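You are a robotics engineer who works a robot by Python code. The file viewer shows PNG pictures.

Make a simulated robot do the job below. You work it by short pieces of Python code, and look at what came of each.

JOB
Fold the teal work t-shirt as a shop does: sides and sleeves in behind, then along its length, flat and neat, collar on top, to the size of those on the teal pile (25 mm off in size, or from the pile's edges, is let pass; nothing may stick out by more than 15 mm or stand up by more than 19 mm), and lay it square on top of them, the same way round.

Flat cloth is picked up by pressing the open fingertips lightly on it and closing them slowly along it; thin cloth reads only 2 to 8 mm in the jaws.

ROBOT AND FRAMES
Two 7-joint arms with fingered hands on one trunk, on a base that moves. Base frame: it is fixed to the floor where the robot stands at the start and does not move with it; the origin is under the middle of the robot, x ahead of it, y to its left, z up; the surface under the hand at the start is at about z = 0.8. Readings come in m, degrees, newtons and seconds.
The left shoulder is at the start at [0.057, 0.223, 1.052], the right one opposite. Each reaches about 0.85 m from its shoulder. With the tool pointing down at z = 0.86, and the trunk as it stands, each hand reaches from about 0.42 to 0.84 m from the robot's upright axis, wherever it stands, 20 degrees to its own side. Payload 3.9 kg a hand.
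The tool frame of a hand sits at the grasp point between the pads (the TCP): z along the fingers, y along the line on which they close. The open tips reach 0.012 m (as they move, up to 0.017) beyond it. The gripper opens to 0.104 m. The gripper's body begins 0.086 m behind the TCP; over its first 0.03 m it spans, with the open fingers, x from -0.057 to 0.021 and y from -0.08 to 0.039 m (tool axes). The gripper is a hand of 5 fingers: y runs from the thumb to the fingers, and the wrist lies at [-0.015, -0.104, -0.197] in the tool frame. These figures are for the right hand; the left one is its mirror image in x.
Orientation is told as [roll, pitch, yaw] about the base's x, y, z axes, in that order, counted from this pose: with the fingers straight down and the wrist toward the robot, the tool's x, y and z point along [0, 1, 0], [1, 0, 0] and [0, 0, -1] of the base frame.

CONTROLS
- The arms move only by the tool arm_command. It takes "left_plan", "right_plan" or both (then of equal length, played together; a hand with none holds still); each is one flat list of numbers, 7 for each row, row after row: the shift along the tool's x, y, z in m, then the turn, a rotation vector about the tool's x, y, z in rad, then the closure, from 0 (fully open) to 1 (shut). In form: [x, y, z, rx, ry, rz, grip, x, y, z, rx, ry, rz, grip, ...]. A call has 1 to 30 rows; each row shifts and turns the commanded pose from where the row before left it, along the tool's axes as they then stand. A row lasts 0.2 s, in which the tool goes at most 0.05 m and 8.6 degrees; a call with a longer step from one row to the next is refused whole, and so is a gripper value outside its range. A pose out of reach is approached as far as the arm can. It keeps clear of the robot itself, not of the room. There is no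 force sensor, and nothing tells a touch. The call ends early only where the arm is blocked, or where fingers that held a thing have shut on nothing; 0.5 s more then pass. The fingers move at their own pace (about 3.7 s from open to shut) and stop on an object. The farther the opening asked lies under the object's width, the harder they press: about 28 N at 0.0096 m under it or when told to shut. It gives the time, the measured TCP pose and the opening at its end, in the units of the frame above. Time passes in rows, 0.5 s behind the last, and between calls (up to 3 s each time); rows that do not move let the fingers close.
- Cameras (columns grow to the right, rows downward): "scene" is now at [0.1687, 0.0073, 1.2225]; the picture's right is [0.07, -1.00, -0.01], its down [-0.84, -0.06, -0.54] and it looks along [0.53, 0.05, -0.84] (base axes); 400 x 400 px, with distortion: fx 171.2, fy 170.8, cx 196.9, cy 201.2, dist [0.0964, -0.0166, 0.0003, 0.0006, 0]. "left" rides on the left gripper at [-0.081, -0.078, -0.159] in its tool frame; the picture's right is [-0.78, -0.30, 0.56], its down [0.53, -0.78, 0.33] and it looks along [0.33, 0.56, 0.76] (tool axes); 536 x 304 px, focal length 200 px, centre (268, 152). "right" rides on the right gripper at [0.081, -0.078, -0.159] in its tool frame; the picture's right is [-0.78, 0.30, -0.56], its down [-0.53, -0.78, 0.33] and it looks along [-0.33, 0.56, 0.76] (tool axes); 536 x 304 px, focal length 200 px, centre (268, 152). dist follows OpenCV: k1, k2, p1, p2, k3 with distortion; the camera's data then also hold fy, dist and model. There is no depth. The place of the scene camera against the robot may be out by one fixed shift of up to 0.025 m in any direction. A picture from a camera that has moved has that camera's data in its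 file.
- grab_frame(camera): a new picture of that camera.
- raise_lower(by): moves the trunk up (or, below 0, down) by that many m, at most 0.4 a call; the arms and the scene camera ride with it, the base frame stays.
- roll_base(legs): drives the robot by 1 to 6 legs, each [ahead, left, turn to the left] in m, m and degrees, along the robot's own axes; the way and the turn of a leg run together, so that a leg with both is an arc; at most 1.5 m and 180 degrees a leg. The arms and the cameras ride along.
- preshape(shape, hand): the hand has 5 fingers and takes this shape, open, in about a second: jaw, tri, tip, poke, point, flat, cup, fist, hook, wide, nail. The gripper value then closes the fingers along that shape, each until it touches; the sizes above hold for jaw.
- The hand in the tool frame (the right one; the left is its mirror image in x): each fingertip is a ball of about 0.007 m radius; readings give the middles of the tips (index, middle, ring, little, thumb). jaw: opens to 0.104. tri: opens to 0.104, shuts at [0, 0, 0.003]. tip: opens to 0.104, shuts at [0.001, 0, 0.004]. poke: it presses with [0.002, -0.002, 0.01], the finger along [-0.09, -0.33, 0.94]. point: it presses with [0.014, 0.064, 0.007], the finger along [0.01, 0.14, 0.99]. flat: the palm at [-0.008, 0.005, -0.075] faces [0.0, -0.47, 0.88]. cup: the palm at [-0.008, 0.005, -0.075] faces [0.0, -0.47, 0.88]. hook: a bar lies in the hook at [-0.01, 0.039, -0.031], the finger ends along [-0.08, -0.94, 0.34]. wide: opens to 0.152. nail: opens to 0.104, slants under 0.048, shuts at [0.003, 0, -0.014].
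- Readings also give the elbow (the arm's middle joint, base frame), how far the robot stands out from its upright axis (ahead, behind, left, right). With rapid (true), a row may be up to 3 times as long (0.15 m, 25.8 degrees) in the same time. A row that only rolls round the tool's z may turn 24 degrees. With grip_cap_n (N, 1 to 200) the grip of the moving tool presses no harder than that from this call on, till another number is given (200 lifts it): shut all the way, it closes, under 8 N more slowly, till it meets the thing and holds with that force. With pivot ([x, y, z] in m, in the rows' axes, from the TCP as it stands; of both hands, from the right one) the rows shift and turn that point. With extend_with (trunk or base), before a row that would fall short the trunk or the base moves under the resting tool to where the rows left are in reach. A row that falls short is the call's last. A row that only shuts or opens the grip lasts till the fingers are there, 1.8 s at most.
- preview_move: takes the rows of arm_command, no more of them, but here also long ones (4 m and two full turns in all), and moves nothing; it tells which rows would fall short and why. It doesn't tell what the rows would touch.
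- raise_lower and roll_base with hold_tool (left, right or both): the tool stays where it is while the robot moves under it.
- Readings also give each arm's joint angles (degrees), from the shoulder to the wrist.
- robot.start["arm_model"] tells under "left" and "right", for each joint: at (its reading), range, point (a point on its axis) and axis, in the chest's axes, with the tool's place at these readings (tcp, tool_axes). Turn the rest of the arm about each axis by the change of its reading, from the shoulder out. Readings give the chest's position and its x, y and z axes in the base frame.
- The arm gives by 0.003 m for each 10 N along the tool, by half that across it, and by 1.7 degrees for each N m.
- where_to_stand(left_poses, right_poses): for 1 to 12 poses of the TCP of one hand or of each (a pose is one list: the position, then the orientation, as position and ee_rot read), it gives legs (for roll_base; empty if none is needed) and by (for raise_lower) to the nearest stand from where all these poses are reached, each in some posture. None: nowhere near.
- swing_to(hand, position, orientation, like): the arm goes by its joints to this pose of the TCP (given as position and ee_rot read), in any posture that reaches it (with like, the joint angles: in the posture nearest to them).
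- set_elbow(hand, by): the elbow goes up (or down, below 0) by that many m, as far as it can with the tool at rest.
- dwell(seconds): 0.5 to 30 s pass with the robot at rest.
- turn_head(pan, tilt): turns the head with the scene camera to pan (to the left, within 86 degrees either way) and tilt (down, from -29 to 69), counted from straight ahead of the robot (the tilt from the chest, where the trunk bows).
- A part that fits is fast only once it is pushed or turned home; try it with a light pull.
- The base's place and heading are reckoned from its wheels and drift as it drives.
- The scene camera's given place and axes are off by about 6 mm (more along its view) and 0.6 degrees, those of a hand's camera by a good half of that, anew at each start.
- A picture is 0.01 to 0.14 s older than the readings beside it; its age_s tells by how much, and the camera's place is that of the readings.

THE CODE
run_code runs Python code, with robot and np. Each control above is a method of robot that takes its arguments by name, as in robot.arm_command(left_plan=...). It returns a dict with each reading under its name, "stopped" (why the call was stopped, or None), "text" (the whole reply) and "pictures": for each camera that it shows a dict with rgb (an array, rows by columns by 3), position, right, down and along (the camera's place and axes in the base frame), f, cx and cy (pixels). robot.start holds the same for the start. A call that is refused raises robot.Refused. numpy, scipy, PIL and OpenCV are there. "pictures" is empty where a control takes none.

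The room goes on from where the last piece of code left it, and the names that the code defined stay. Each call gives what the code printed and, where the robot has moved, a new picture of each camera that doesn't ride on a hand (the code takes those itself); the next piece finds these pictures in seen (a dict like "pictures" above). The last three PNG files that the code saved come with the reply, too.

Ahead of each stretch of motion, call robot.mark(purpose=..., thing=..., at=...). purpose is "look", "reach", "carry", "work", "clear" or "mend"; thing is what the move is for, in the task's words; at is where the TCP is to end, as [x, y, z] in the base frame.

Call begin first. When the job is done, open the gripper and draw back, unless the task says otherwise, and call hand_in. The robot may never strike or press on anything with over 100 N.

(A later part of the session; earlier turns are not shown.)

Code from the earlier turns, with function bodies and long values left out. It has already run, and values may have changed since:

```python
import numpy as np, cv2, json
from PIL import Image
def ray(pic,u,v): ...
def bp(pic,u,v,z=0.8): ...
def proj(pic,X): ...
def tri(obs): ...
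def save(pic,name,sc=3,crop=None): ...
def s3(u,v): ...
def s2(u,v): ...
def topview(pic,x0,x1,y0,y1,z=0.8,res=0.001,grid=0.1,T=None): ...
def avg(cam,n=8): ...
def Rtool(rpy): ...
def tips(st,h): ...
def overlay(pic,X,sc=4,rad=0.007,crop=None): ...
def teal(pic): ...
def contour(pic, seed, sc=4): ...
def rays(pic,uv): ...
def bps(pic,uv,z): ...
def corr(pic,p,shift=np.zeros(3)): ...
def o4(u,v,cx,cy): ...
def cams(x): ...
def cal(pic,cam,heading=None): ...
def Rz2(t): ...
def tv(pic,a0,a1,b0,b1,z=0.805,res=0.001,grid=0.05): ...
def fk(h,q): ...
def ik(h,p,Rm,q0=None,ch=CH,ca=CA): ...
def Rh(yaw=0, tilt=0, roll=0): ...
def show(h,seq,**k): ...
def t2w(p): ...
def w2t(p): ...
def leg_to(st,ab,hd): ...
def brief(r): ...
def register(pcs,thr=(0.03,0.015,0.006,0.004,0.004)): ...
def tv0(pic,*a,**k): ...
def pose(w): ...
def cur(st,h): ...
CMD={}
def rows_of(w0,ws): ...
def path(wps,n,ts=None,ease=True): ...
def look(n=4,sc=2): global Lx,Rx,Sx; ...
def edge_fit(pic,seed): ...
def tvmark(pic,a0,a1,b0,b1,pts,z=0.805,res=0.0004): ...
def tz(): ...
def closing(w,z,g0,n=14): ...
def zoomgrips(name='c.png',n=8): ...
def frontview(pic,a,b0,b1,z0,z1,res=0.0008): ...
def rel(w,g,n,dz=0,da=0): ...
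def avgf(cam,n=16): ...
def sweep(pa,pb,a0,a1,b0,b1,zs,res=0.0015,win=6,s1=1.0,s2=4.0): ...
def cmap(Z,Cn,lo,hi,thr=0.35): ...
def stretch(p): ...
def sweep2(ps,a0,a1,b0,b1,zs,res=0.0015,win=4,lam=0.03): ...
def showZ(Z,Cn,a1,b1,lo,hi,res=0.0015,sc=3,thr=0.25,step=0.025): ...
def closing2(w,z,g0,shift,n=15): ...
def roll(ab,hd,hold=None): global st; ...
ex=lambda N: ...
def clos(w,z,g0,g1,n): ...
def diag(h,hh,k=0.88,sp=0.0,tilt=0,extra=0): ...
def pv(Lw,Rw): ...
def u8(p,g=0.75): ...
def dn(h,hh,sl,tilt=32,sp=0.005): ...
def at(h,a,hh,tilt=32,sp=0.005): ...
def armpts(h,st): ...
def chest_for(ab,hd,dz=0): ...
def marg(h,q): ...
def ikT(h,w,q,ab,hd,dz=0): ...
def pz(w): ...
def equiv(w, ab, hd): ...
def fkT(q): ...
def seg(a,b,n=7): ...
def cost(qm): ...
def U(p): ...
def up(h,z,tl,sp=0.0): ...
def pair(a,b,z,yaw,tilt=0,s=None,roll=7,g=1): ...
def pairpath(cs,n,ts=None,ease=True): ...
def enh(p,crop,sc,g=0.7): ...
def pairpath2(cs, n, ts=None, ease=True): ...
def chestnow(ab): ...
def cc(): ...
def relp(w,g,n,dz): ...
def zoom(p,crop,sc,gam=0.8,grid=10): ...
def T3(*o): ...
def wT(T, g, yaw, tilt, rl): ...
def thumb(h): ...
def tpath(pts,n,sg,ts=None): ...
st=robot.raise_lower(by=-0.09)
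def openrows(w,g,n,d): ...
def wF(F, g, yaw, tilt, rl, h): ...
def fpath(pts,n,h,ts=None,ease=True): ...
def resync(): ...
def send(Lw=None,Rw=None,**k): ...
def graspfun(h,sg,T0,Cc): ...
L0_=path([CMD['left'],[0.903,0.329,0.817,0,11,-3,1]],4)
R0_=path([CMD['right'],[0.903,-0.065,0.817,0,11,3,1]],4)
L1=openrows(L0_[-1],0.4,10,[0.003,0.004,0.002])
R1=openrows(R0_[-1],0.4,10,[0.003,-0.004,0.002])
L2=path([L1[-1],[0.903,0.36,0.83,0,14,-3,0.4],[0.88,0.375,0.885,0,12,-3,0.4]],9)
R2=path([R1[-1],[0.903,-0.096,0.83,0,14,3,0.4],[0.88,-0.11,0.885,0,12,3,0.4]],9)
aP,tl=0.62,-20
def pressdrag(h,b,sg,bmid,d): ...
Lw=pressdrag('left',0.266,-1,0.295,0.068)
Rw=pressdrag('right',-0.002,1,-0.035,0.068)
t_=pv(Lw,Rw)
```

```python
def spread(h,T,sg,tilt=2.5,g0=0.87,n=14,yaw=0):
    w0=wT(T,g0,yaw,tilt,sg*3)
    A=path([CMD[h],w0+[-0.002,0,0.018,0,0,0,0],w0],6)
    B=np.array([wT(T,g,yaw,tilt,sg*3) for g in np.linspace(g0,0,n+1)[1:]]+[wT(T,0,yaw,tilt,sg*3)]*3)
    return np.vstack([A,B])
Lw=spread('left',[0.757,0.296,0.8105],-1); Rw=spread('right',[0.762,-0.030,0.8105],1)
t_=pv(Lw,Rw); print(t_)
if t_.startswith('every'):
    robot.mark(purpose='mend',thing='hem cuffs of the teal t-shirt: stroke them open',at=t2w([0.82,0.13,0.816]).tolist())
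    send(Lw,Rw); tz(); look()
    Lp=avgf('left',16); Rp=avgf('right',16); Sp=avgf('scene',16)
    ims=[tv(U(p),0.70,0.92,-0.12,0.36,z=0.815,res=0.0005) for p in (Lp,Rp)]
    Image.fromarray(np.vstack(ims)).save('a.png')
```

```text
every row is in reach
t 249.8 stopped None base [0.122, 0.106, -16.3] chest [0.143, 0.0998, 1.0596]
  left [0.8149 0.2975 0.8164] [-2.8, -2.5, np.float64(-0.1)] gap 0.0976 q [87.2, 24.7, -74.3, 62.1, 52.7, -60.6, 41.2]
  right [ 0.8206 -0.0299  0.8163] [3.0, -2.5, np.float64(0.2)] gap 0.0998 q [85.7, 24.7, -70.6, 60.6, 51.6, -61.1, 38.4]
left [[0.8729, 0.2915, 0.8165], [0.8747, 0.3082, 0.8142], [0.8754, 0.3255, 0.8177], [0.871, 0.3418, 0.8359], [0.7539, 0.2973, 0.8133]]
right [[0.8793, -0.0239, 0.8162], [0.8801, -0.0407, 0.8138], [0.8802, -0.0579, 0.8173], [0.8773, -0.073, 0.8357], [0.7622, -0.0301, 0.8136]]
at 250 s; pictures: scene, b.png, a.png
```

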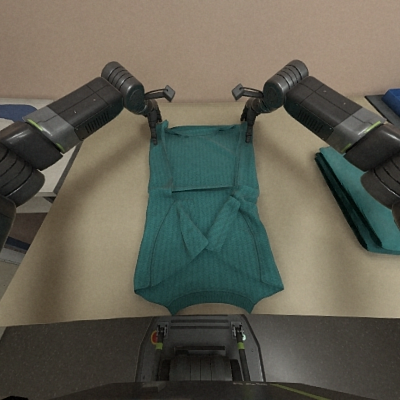

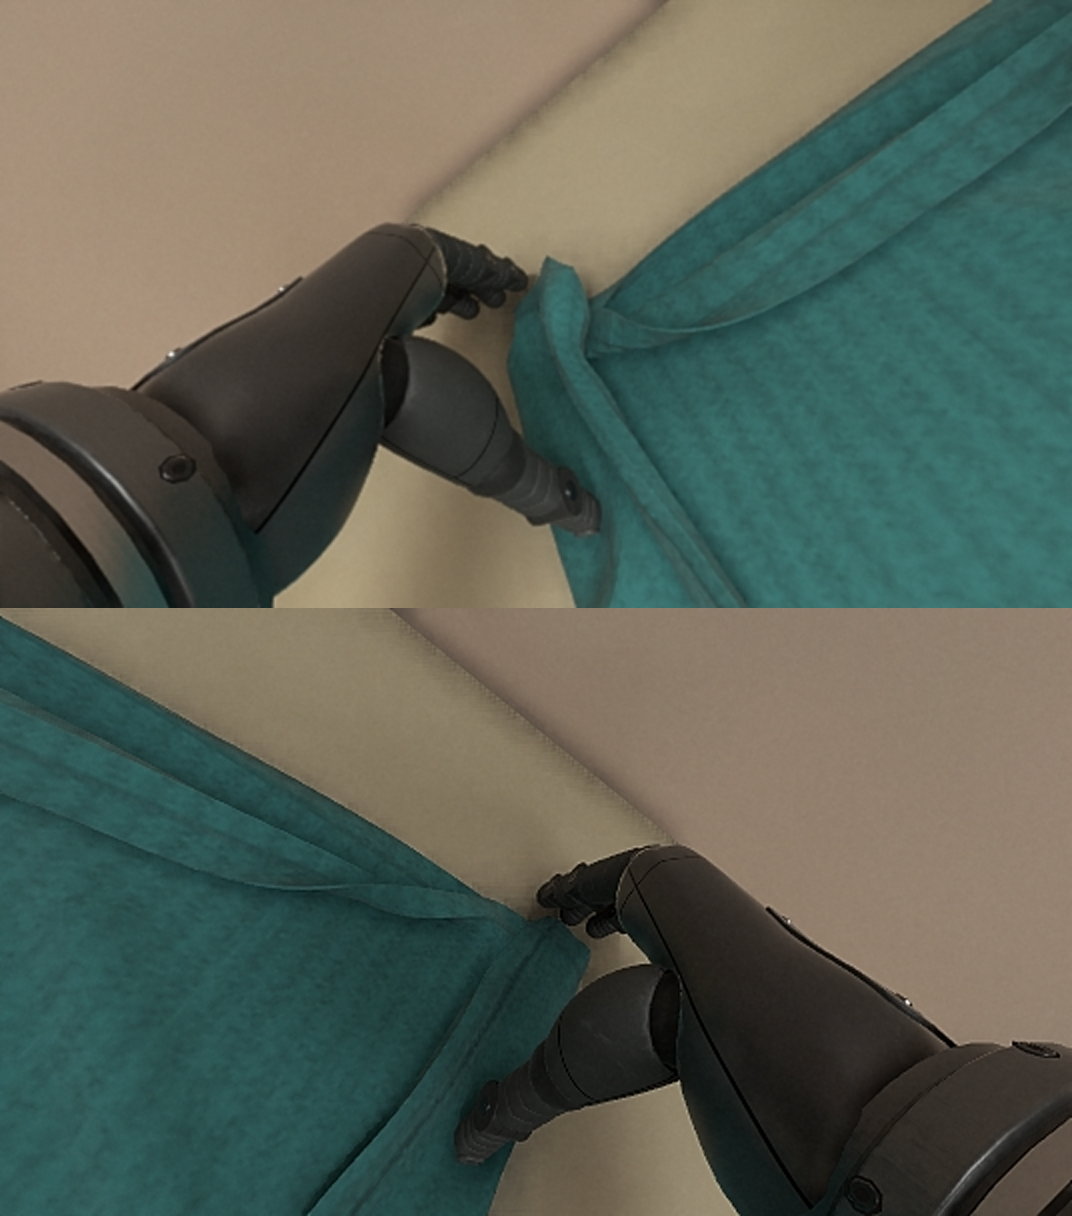

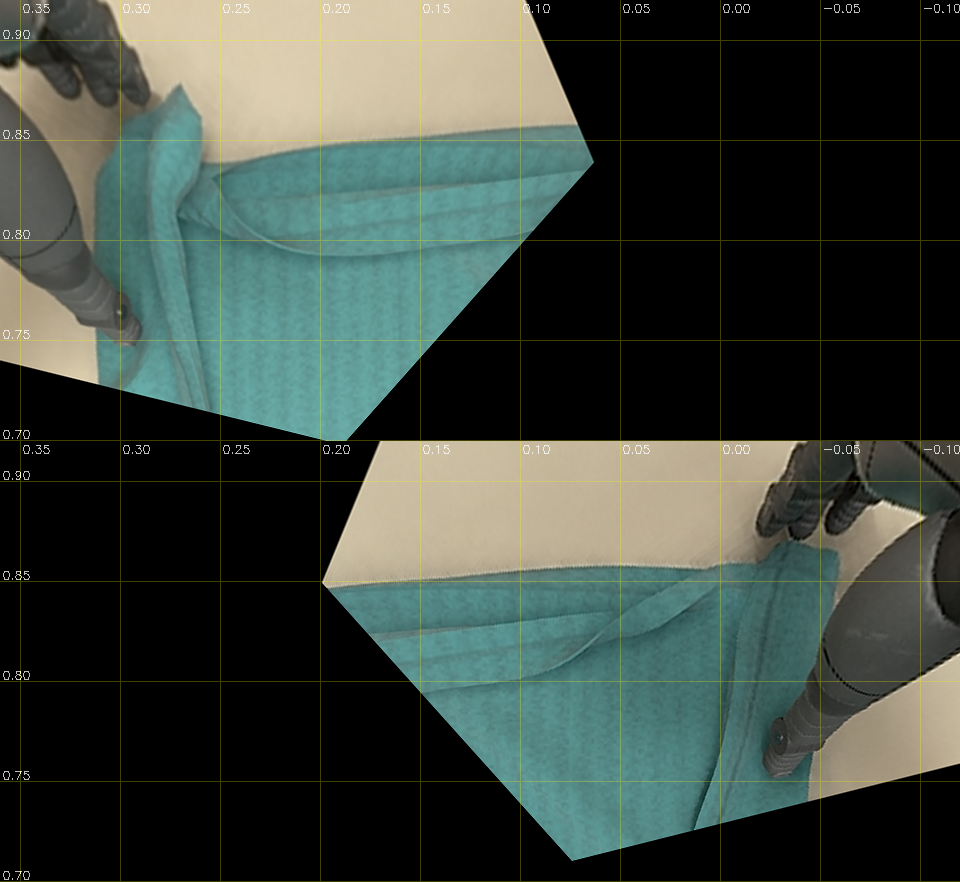

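```python
def hov(h,sg,T,g): return wT(T,g,sg*72,0,-sg*18)
hl=hov('left',-1,[0.845,0.328,0.862],0.35); hr=hov('right',1,[0.835,-0.074,0.862],0.40)
Lw=path([CMD['left'],CMD['left']+[-0.004,0,0.035,-8,0,2,0.1],(CMD['left']+hl)/2+[-0.01,0,0.035,0,0,0,0.1],hl],17,ts=[0,0.25,0.6,1])
Rw=path([CMD['right'],CMD['right']+[-0.004,0,0.035,8,0,-2,0.1],(CMD['right']+hr)/2+[-0.01,0,0.035,0,0,0,0.1],hr],17,ts=[0,0.25,0.6,1])
t_=pv(Lw,Rw); print(t_)
ch,ca=chestnow(w2t(np.r_[st['robot x, y, heading'][:2],0])[:2])
q=np.array(st['left_joint angles'])
for w in list(Lw[::2])+[Lw[-1],wT([0.86,0.32,0.81],1,-72,0,18),wT([0.86,0.2,0.82],1,-72,0,18)]:
    q,e,el=ik('left',np.array(w[:3]),Rh(*w[3:6]),q,ch,ca); print(q.round(),round(e),el.round(2))
```

```text
left hand would fall short: row 17 (row 17: the arm is stretched; short by 0.004 m and 3.0 degrees; the last pose is in reach with the trunk moved by -0.05 m; with extend_with the robot looks for a place from which the rows are in reach)
[ 87.  24. -73.  61.  53. -61.  40.] 0 [0.44 0.48 0.99]
[ 88.  25. -73.  62.  54. -62.  37.] 0 [0.44 0.48 1.  ]
[ 90.  25. -72.  62.  58. -62.  30.] 0 [0.44 0.48 1.01]
[ 91.  24. -71.  59.  63. -61.  17.] 0 [0.45 0.48 1.02]
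[ 92.  22. -69.  52.  70. -61.  -5.] 0 [0.45 0.46 1.02]
[ 93.  19. -67.  44.  77. -61. -26.] 0 [0.46 0.45 1.02]
[ 93.  15. -63.  34.  82. -63. -47.] 0 [0.46 0.43 1.03]
[ 96.   8. -59.  19.  86. -65. -68.] 0 [0.47 0.39 1.04]
[ 98.   4. -56.   7.  88. -65. -82.] 5 [0.47 0.37 1.05]
[ 98.   4. -55.   7.  87. -65. -82.] 5 [0.47 0.37 1.05]
[ 93.   6. -53.   7.  87. -62. -87.] 11 [0.47 0.38 1.03]
[ 94.  -5. -56.   7.  84. -57. -76.] 14 [0.47 0.32 1.03]
at 250 s; pictures: scene
```

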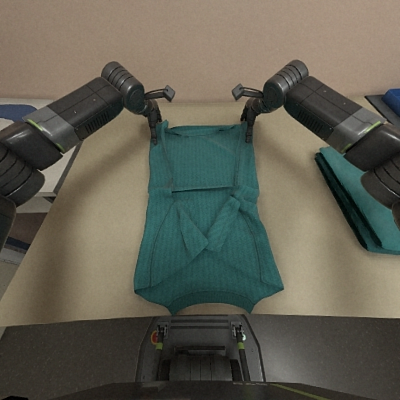

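```python
for yw,rl,tl in((72,28,0),(72,35,0),(60,25,0),(60,30,0),(55,25,0),(50,22,0),(60,25,8)):
    q=np.array(st['left_joint angles']); s_=''
    for w in [wT([0.825,0.325,0.85],0.35,-yw/2,tl,rl/2),wT([0.825,0.325,0.81],0.35,-yw,tl,rl),wT([0.852,0.31,0.81],1,-yw,tl,rl),wT([0.852,0.2,0.82],1,-yw,tl,rl)]:
        q,e,el=ik('left',np.array(w[:3]),Rh(*w[3:6]),q,ch,ca); s_+=f' {q.round().astype(int).tolist()} e{e:.0f}'
    print(yw,rl,tl,s_)
Lp=avgf('left',24); Rp=avgf('right',24)
Image.fromarray(np.vstack([zoom(Lp,(230,110,400,240),6,0.7),zoom(Rp,(140,120,310,250),6,0.6)])).save('a.png')
```

```text
72 28 0  [93, 14, -70, 36, 70, -56, -20] e0 [84, 22, -65, 49, 81, -51, -63] e0 [85, 18, -61, 40, 83, -53, -71] e0 [88, 7, -67, 36, 79, -50, -60] e0
72 35 0  [93, 15, -71, 40, 66, -56, -17] e0 [82, 25, -68, 58, 75, -45, -57] e0 [82, 23, -64, 51, 78, -46, -65] e0 [86, 12, -72, 47, 72, -43, -52] e0
60 25 0  [93, 13, -69, 34, 66, -57, -14] e0 [85, 20, -66, 48, 73, -51, -46] e0 [85, 18, -64, 42, 75, -51, -51] e0 [89, 6, -71, 36, 72, -49, -41] e0
60 30 0  [93, 13, -72, 37, 65, -56, -11] e0 [85, 22, -70, 54, 68, -47, -40] e0 [85, 21, -68, 49, 70, -47, -46] e0 [89, 9, -75, 43, 66, -46, -34] e0
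55 25 0  [94, 13, -71, 34, 66, -57, -10] e0 [86, 19, -69, 48, 70, -50, -37] e0 [86, 19, -67, 44, 71, -50, -42] e0 [90, 5, -72, 37, 67, -49, -32] e0
50 22 0  [94, 12, -70, 32, 65, -57, -9] e0 [87, 17, -69, 45, 69, -51, -33] e0 [87, 17, -67, 42, 69, -51, -36] e0 [91, 4, -73, 33, 68, -49, -28] e0
60 25 8  [90, 21, -70, 49, 64, -51, -5] e0 [82, 24, -65, 54, 77, -45, -46] e0 [82, 22, -62, 48, 78, -45, -52] e0 [86, 12, -70, 45, 72, -42, -38] e0
at 250 s; pictures: a.png
```

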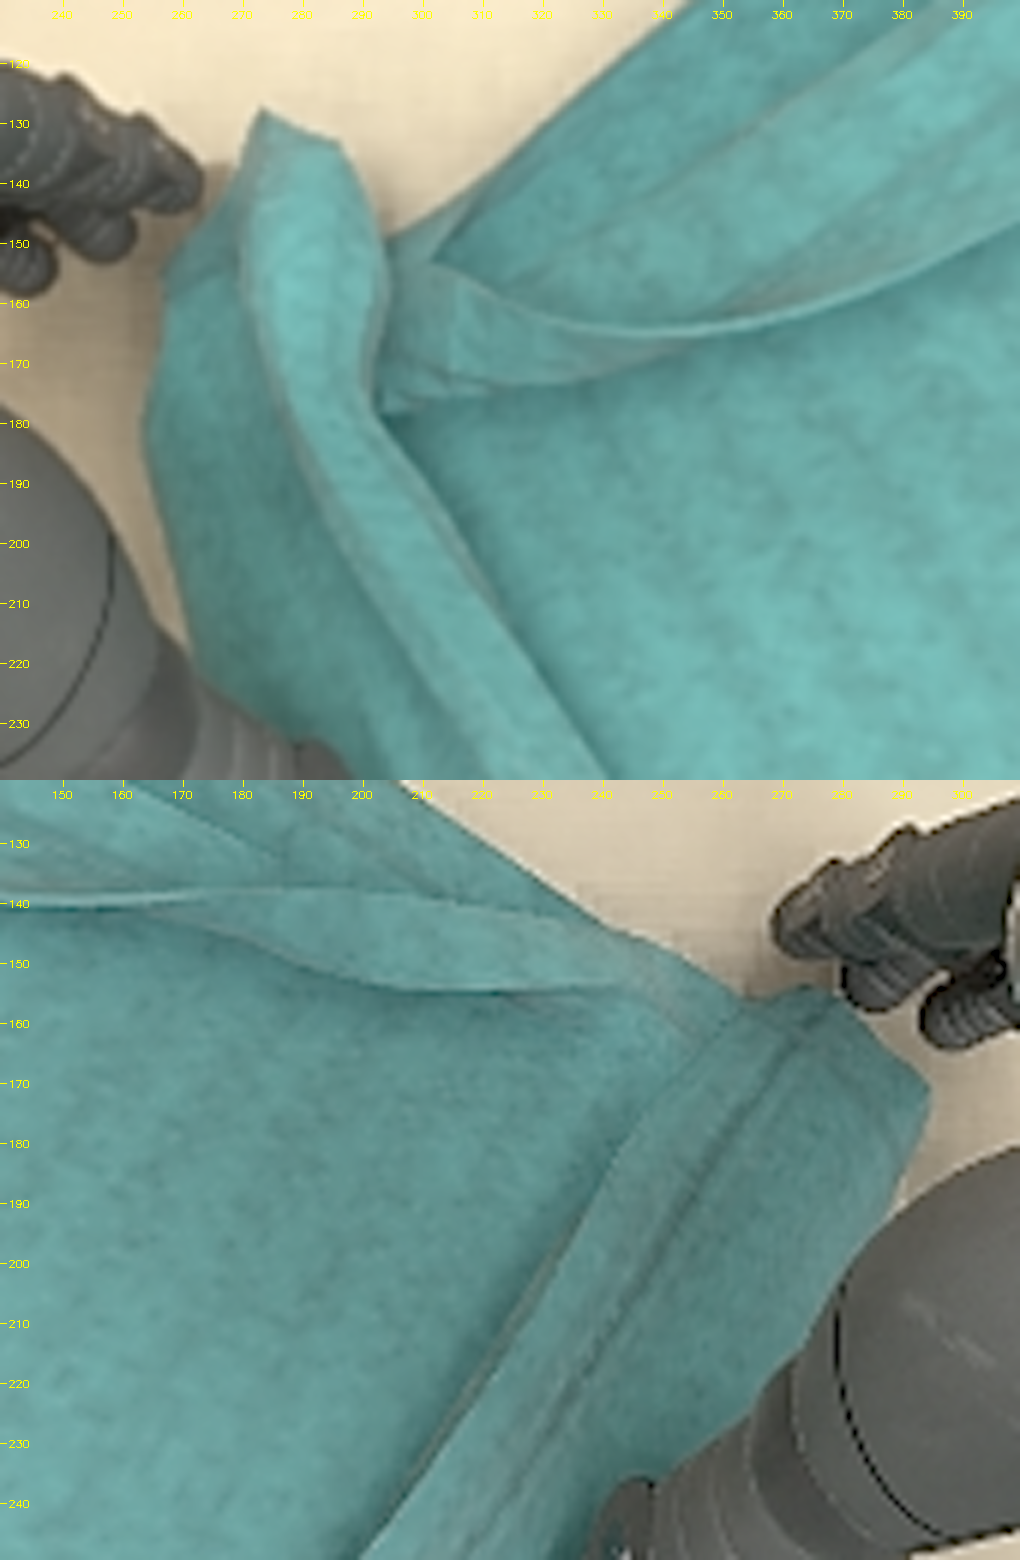

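```python
def hov(h,sg,T,g): return wT(T,g,sg*72,0,-sg*27)
hl=hov('left',-1,[0.832,0.328,0.86],0.35); hr=hov('right',1,[0.826,-0.074,0.86],0.38)
Lw=path([CMD['left'],CMD['left']+[-0.004,0,0.035,-8,0,3,0.1],(CMD['left']+hl)/2+[-0.01,0,0.03,0,0,0,0.1],hl],18,ts=[0,0.25,0.6,1])
Rw=path([CMD['right'],CMD['right']+[-0.004,0,0.035,8,0,-3,0.1],(CMD['right']+hr)/2+[-0.01,0,0.03,0,0,0,0.1],hr],18,ts=[0,0.25,0.6,1])
t_=pv(Lw,Rw); print(t_)
if t_.startswith('every'):
    robot.mark(purpose='reach',thing='flap ends at the hem of the teal t-shirt',at=t2w([0.84,0.13,0.815]).tolist())
    send(Lw,Rw); tz(); look()
    Lp=avgf('left',16); Rp=avgf('right',16); Sp=avgf('scene',16)
    ims=[tv(U(p),0.70,0.92,-0.12,0.36,z=0.815,res=0.0005) for p in (Lp,Rp,Sp)]
    Image.fromarray(np.vstack(ims)).save('c.png')
```

```text
every row is in reach
t 253.9 stopped None base [0.122, 0.106, -16.3] chest [0.1435, 0.0995, 1.0592]
  left [0.842  0.2889 0.8625] [26.9, 0.1, np.float64(-72.0)] gap 0.0695 q [90.0, 21.3, -66.3, 47.5, 85.0, -56.4, -62.2]
  right [ 0.8368 -0.0358  0.8626] [-26.9, 0.0, np.float64(72.0)] gap 0.0636 q [88.7, 25.0, -64.7, 50.8, 84.8, -57.3, -62.5]
left [[0.8505, 0.248, 0.8562], [0.866, 0.2536, 0.8633], [0.8777, 0.2565, 0.8746], [0.886, 0.2572, 0.8927], [0.8299, 0.3297, 0.8595]]
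right [[0.8452, 0.0022, 0.856], [0.86, -0.001, 0.8634], [0.8716, -0.0048, 0.8745], [0.8792, -0.0052, 0.8932], [0.8251, -0.0753, 0.8597]]
at 254 s; pictures: scene, a.png, b.png, c.png
```

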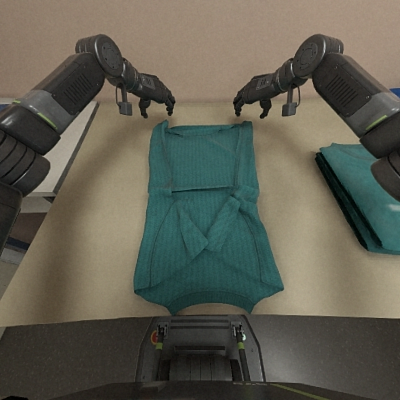

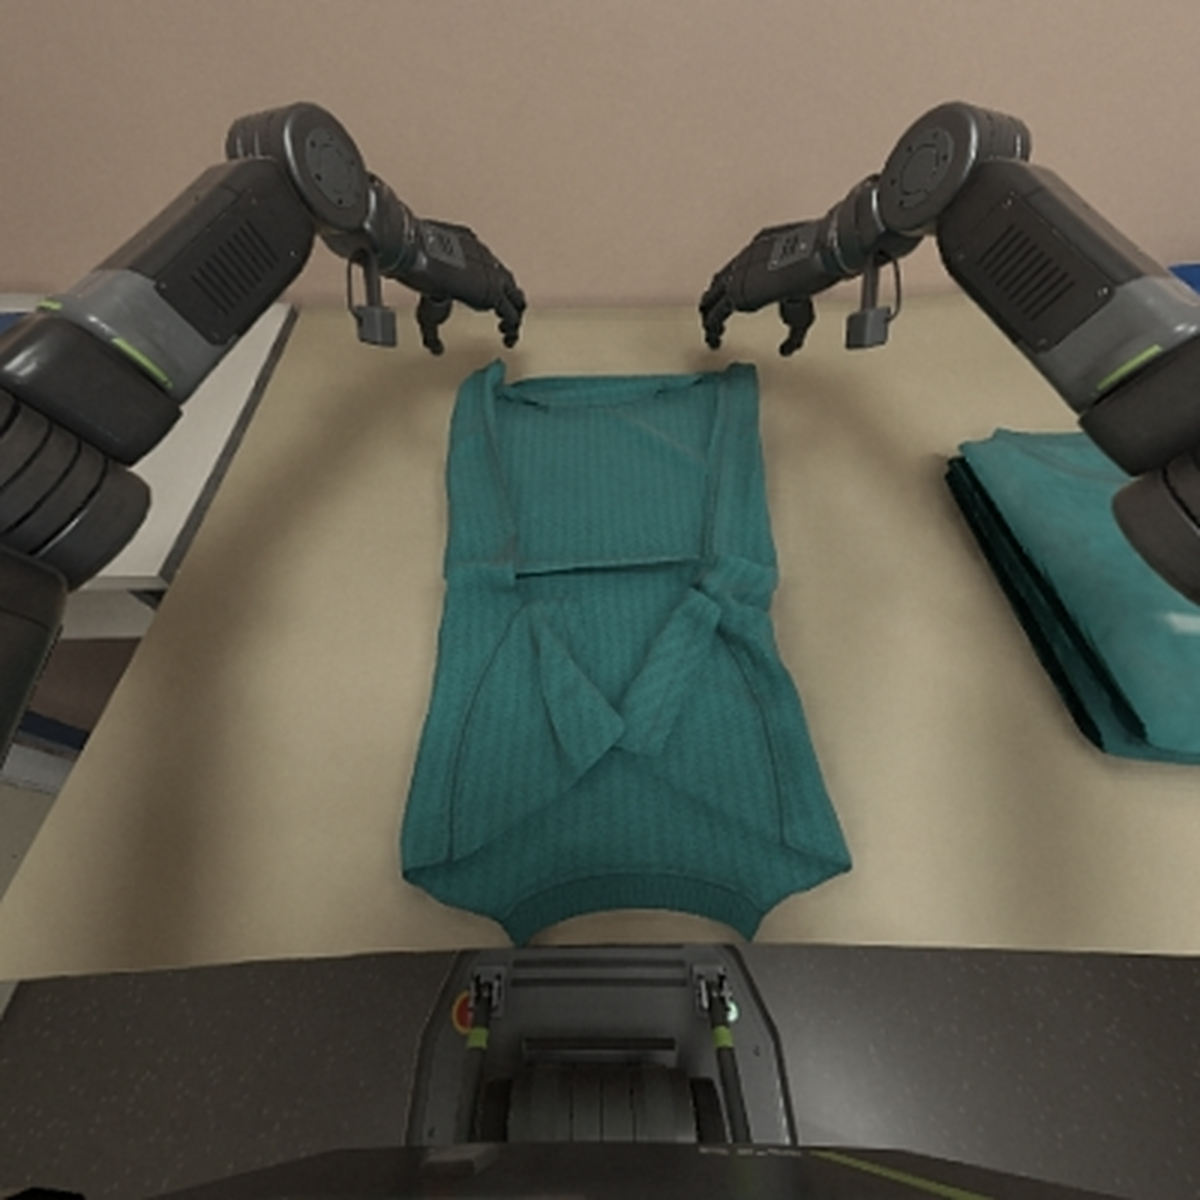

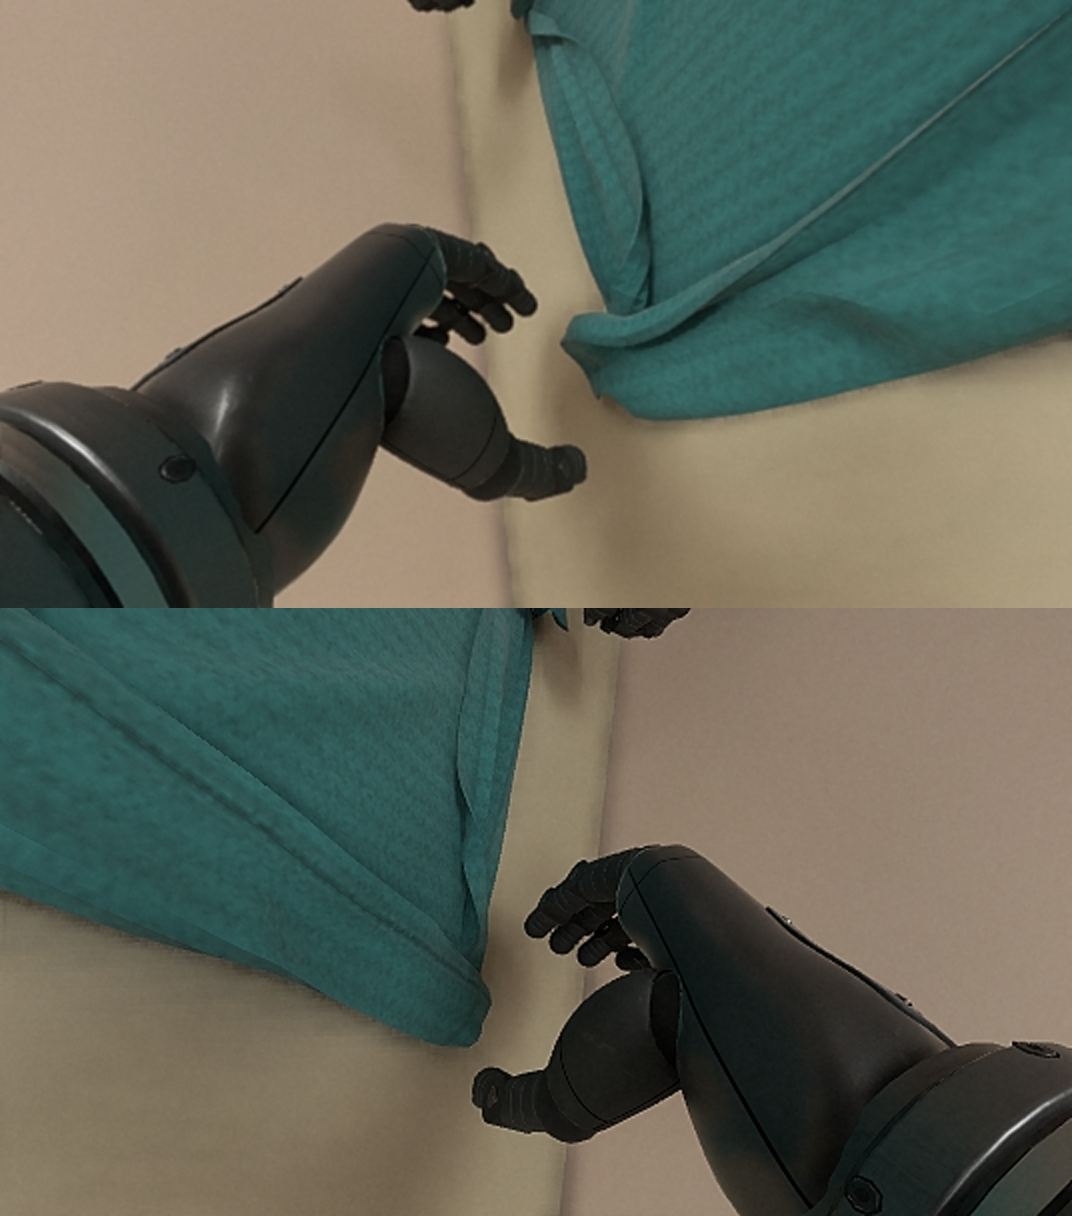

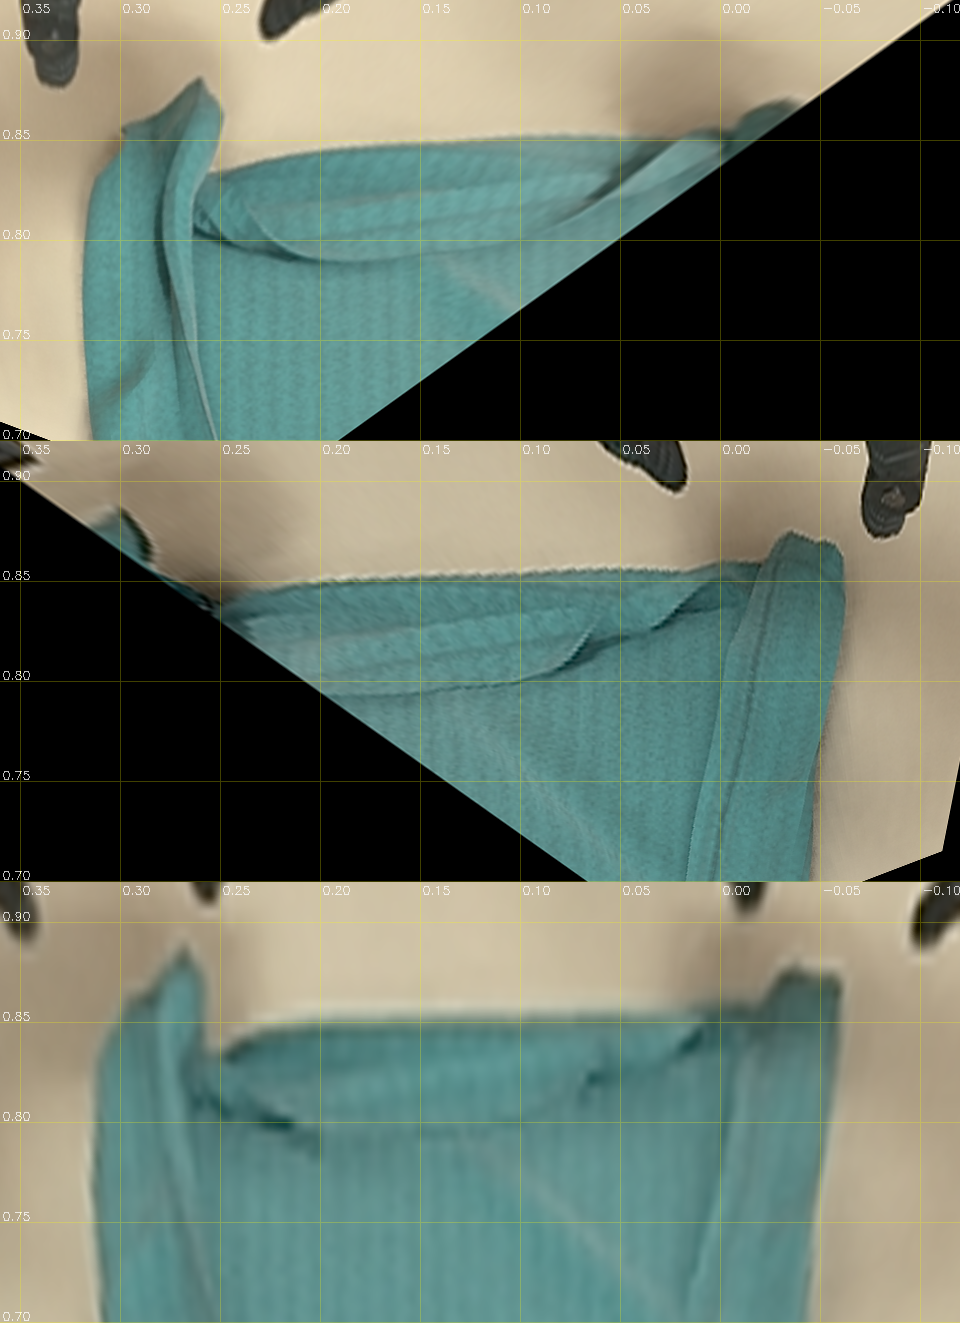

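```python
def wI(I,g,yaw,tilt,rl,h):
    sx=1 if h=='right' else -1
    off=Rh(yaw,tilt,rl)@np.array([0.006*sx,0.059-0.052*g,0.0035])
    return np.r_[np.array(I)-off,yaw,tilt,rl,g]
def ipath(pts,n,h,ts=None,ease=False):
    P_=path(pts,n,ts,ease); return np.array([wI(p[:3],p[3],p[4],p[5],p[6],h) for p in P_])
def thumb_of(w): return w[:3]+Rh(*w[3:6])@np.array([0,-(0.06-0.052*w[6]),0.0025])
l0=[0.851,0.243,0.8115,0.56,-72,0,27]; l1=[0.838,0.284,0.8115,1,-72,0,27]
r0=[0.842,0.003,0.813,0.39,72,4,-27]; r1=[0.838,-0.038,0.8125,1,72,4,-27]
wl=wI(l0[:3],*l0[3:],'left'); wr=wI(r0[:3],*r0[3:],'right')
AL=path([CMD['left'],wl+[0,0,0.022,0,0,0,0],wl],7); AR=path([CMD['right'],wr+[0,0,0.022,0,0,0,0],wr],7)
BL=ipath([l0,l1],13,'left',ts=[0,1]); BR=ipath([r0,r1],13,'right',ts=[0,1])
print(thumb_of(wl).round(4),thumb_of(BL[-1]).round(4),thumb_of(wr).round(4),thumb_of(BR[-1]).round(4))
send(AL,AR); tz()
Lp=avgf('left',12); Rp=avgf('right',12)
Image.fromarray(np.vstack([zoom(Lp,(210,120,370,260),6,0.7),zoom(Rp,(166,120,326,260),6,0.6)])).save('a.png')
```

```text
[0.8369 0.3023 0.8151] [0.838  0.2998 0.8151] [ 0.8224 -0.0732  0.8111] [ 0.838  -0.054   0.8151]
t 255.7 stopped None base [0.122, 0.106, -16.3] chest [0.1433, 0.0994, 1.0592]
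  left [0.8436 0.2732 0.8176] [26.8, 0.2, np.float64(-72.0)] gap 0.047 q [86.1, 18.7, -66.3, 45.3, 83.4, -52.3, -63.3]
  right [ 0.8322 -0.0353  0.8166] [-27.0, -3.7, np.float64(72.0)] gap 0.0628 q [82.1, 26.6, -62.3, 53.0, 85.7, -51.4, -65.0]
left [[0.8489, 0.2436, 0.8124], [0.8639, 0.2481, 0.8186], [0.8756, 0.251, 0.8289], [0.8849, 0.2515, 0.847], [0.8358, 0.3033, 0.8154]]
right [[0.8407, 0.003, 0.8125], [0.8555, -0.002, 0.8205], [0.8667, -0.0052, 0.8312], [0.8746, -0.008, 0.8483], [0.8216, -0.0732, 0.812]]
at 256 s; pictures: scene, a.png
```

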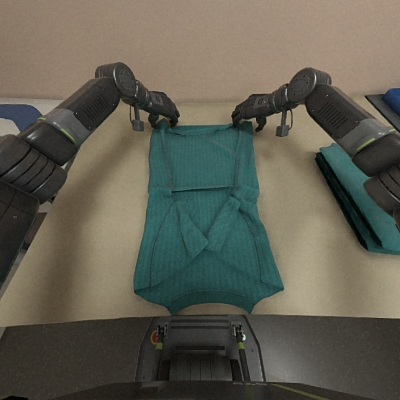

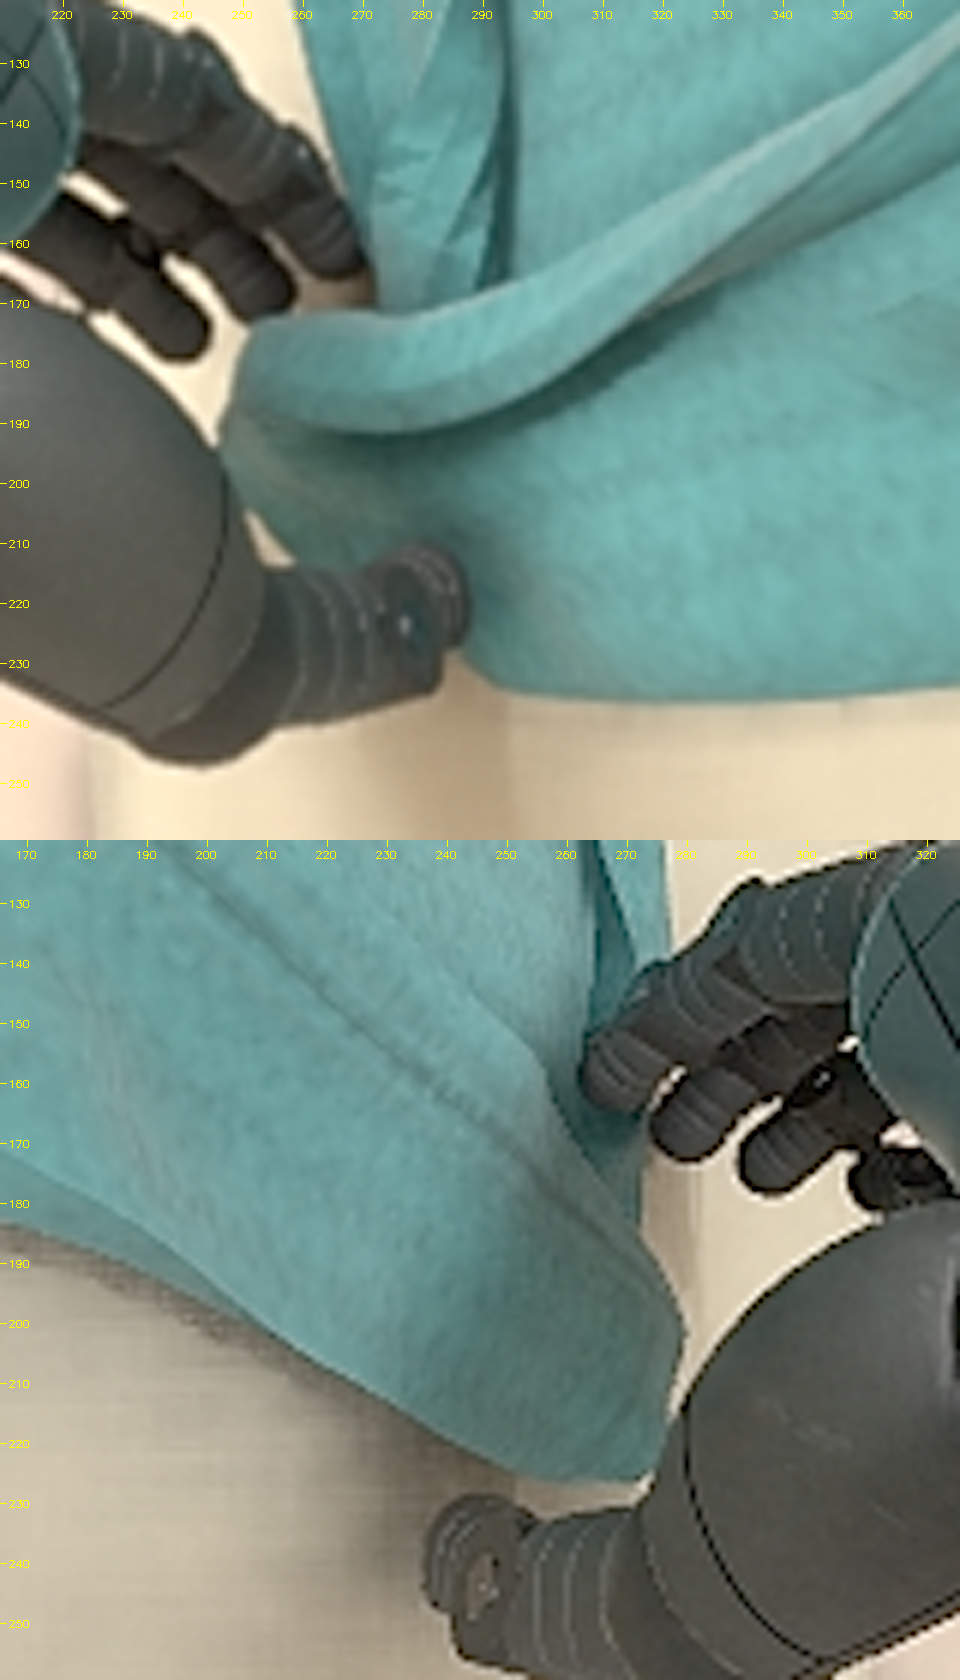

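```python
l1=[0.836,0.284,0.8125,1,-72,0,27]; r1=[0.826,-0.036,0.8128,1,72,4,-27]
BL=ipath([l0,l1],13,'left',ts=[0,1]); BR=ipath([r0,[0.830,-0.012,0.813,0.6,72,4,-27],r1],13,'right',ts=[0,0.35,1])
Lw=np.vstack([BL,[BL[-1]]*3]); Rw=np.vstack([BR,[BR[-1]]*3])
Lw=np.vstack([Lw,path([Lw[-1],Lw[-1]+[-0.002,0.012,0.04,0,0,0,0]],6)]); Rw=np.vstack([Rw,path([Rw[-1],Rw[-1]+[-0.002,-0.008,0.04,0,0,0,0]],6)])
robot.mark(purpose='work',thing='side flaps of the teal t-shirt at the hem: pinch and lift',at=t2w([0.83,0.13,0.857]).tolist())
send(Lw,Rw); tz(); look()
Lp=avgf('left',12); Rp=avgf('right',12); Sp=avgf('scene',16)
Image.fromarray(zoom(Sp,(135,100,270,200),9)).save('a.png')
```

```text
t 260.6 stopped None base [0.122, 0.106, -16.3] chest [0.1428, 0.0997, 1.0603]
  left [0.8331 0.305  0.8582] [26.8, 0.1, np.float64(-72.0)] gap 0.004 q [88.7, 24.6, -66.5, 51.4, 85.4, -56.2, -61.6]
  right [ 0.8248 -0.053   0.8585] [-27.0, -3.7, np.float64(72.0)] gap 0.0021 q [85.3, 30.2, -62.6, 56.8, 87.2, -55.0, -62.9]
left [[0.8347, 0.2954, 0.8543], [0.8463, 0.2996, 0.8601], [0.8577, 0.3078, 0.8703], [0.8667, 0.3082, 0.889], [0.8361, 0.3041, 0.8617]]
right [[0.8249, -0.042, 0.8517], [0.8385, -0.049, 0.8602], [0.8488, -0.0588, 0.8709], [0.8566, -0.0603, 0.8885], [0.8258, -0.0541, 0.8592]]
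at 261 s; pictures: scene, b.png, a.png
```

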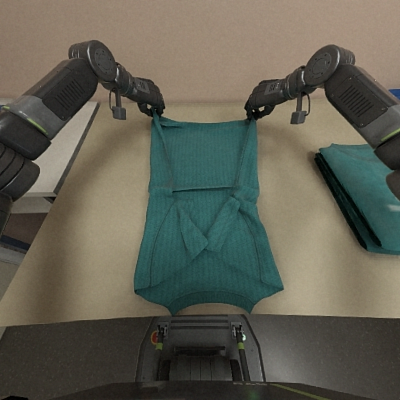

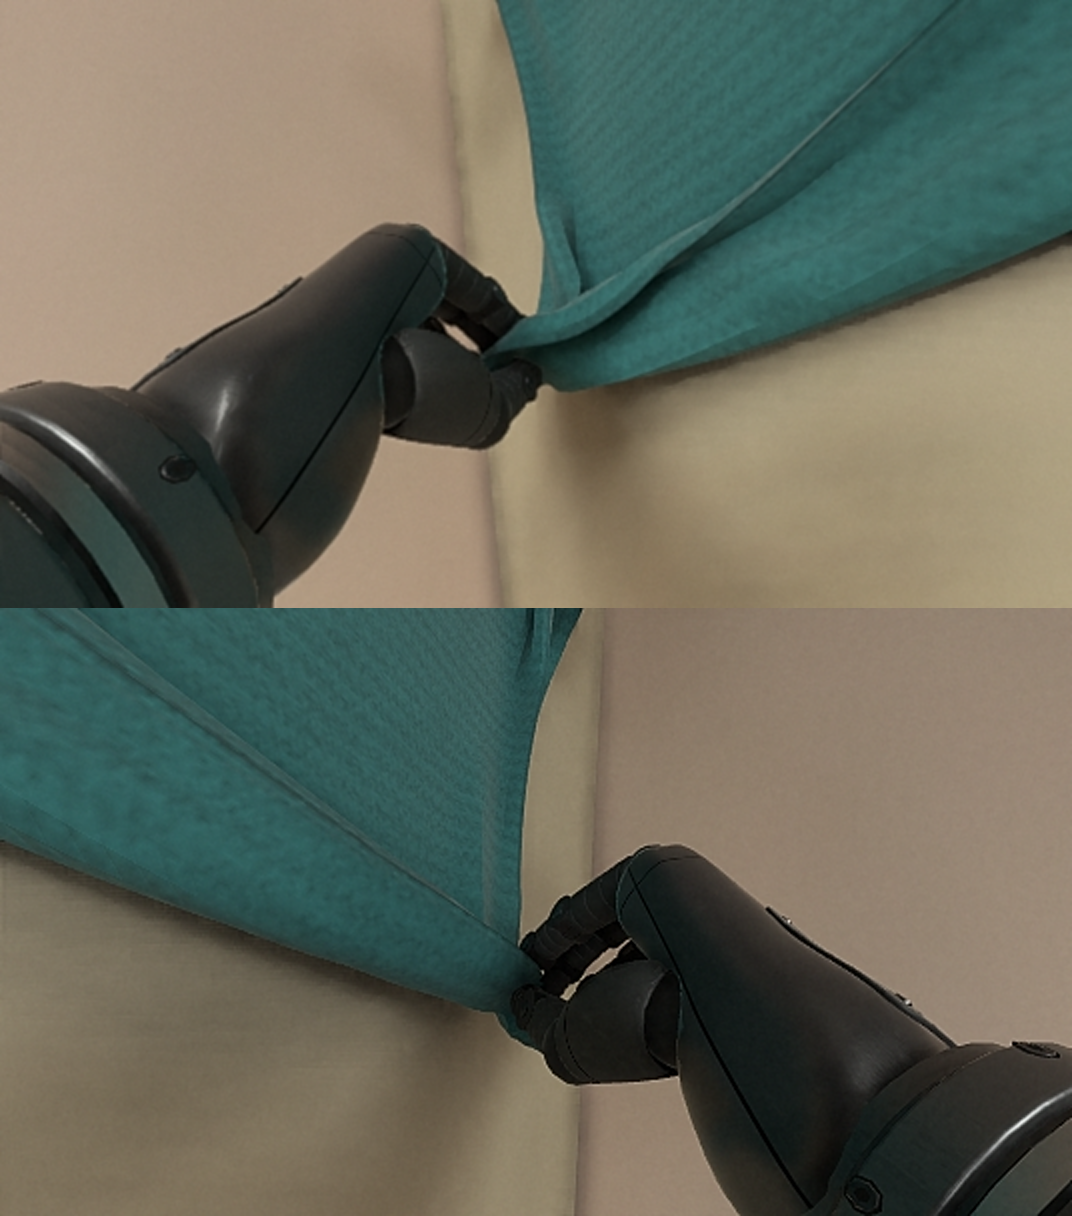

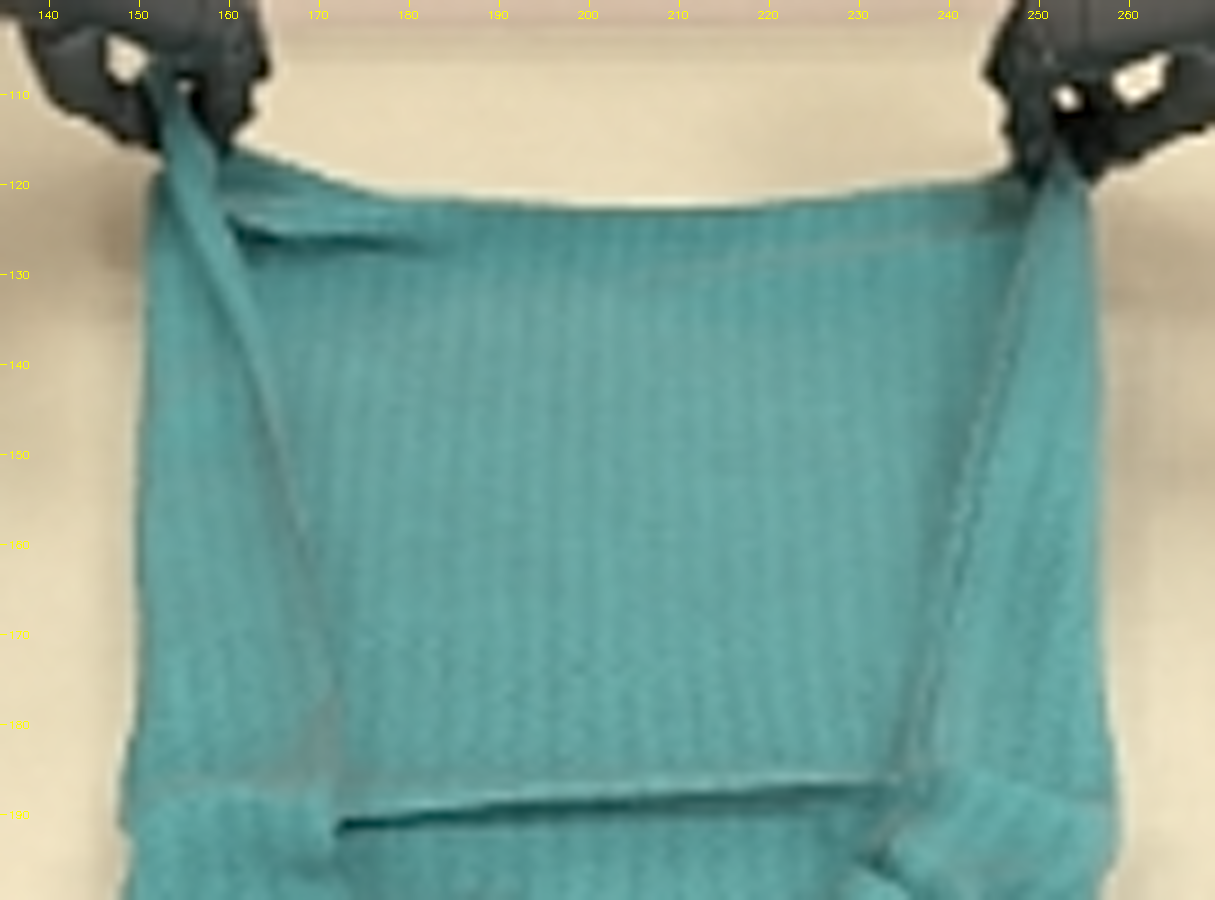

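```python
Lw=path([CMD['left'],[0.84,0.25,0.858,-72,-2,27,1],[0.845,0.200,0.832,-72,-5,27,1]],13); Rw=path([CMD['right'],[0.835,0.0,0.856,72,0,-27,1],[0.84,0.048,0.831,72,-5,-27,1]],13)
t_=pv(Lw,Rw); print(t_)
if t_.startswith('every'):
    robot.mark(purpose='work',thing='side flaps of the teal t-shirt: fold them in at the hem',at=t2w([0.843,0.125,0.832]).tolist())
    send(Lw,Rw); tz(); look()
    Lp=avgf('left',12); Rp=avgf('right',12); Sp=avgf('scene',16)
    Image.fromarray(tv(U(Sp),0.2,0.95,-0.12,0.38,z=0.81,res=0.0006)).save('a.png')
    ims=[tv(U(p),0.66,0.92,-0.12,0.36,z=0.812,res=0.0005) for p in (Lp,Rp)]
    Image.fromarray(np.vstack(ims)).save('c.png')
```

```text
every row is in reach
t 264.3 stopped None base [0.122, 0.106, -16.3] chest [0.1431, 0.0997, 1.0603]
  left [0.8432 0.201  0.8314] [26.9, 4.9, np.float64(-71.9)] gap 0.004 q [90.2, 7.9, -70.1, 38.6, 77.6, -54.3, -56.3]
  right [0.8392 0.0481 0.8312] [-27.1, 5.2, np.float64(72.1)] gap 0.0021 q [88.9, 12.9, -68.9, 44.2, 76.6, -55.5, -55.7]
left [[0.8447, 0.1917, 0.8267], [0.8564, 0.1955, 0.8325], [0.868, 0.2028, 0.8431], [0.8775, 0.2018, 0.8615], [0.8463, 0.1998, 0.8347]]
right [[0.839, 0.0579, 0.8228], [0.853, 0.0522, 0.8317], [0.8638, 0.0441, 0.8432], [0.8725, 0.0452, 0.8604], [0.8403, 0.0471, 0.832]]
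at 264 s; pictures: scene, b.png, a.png, c.png
```

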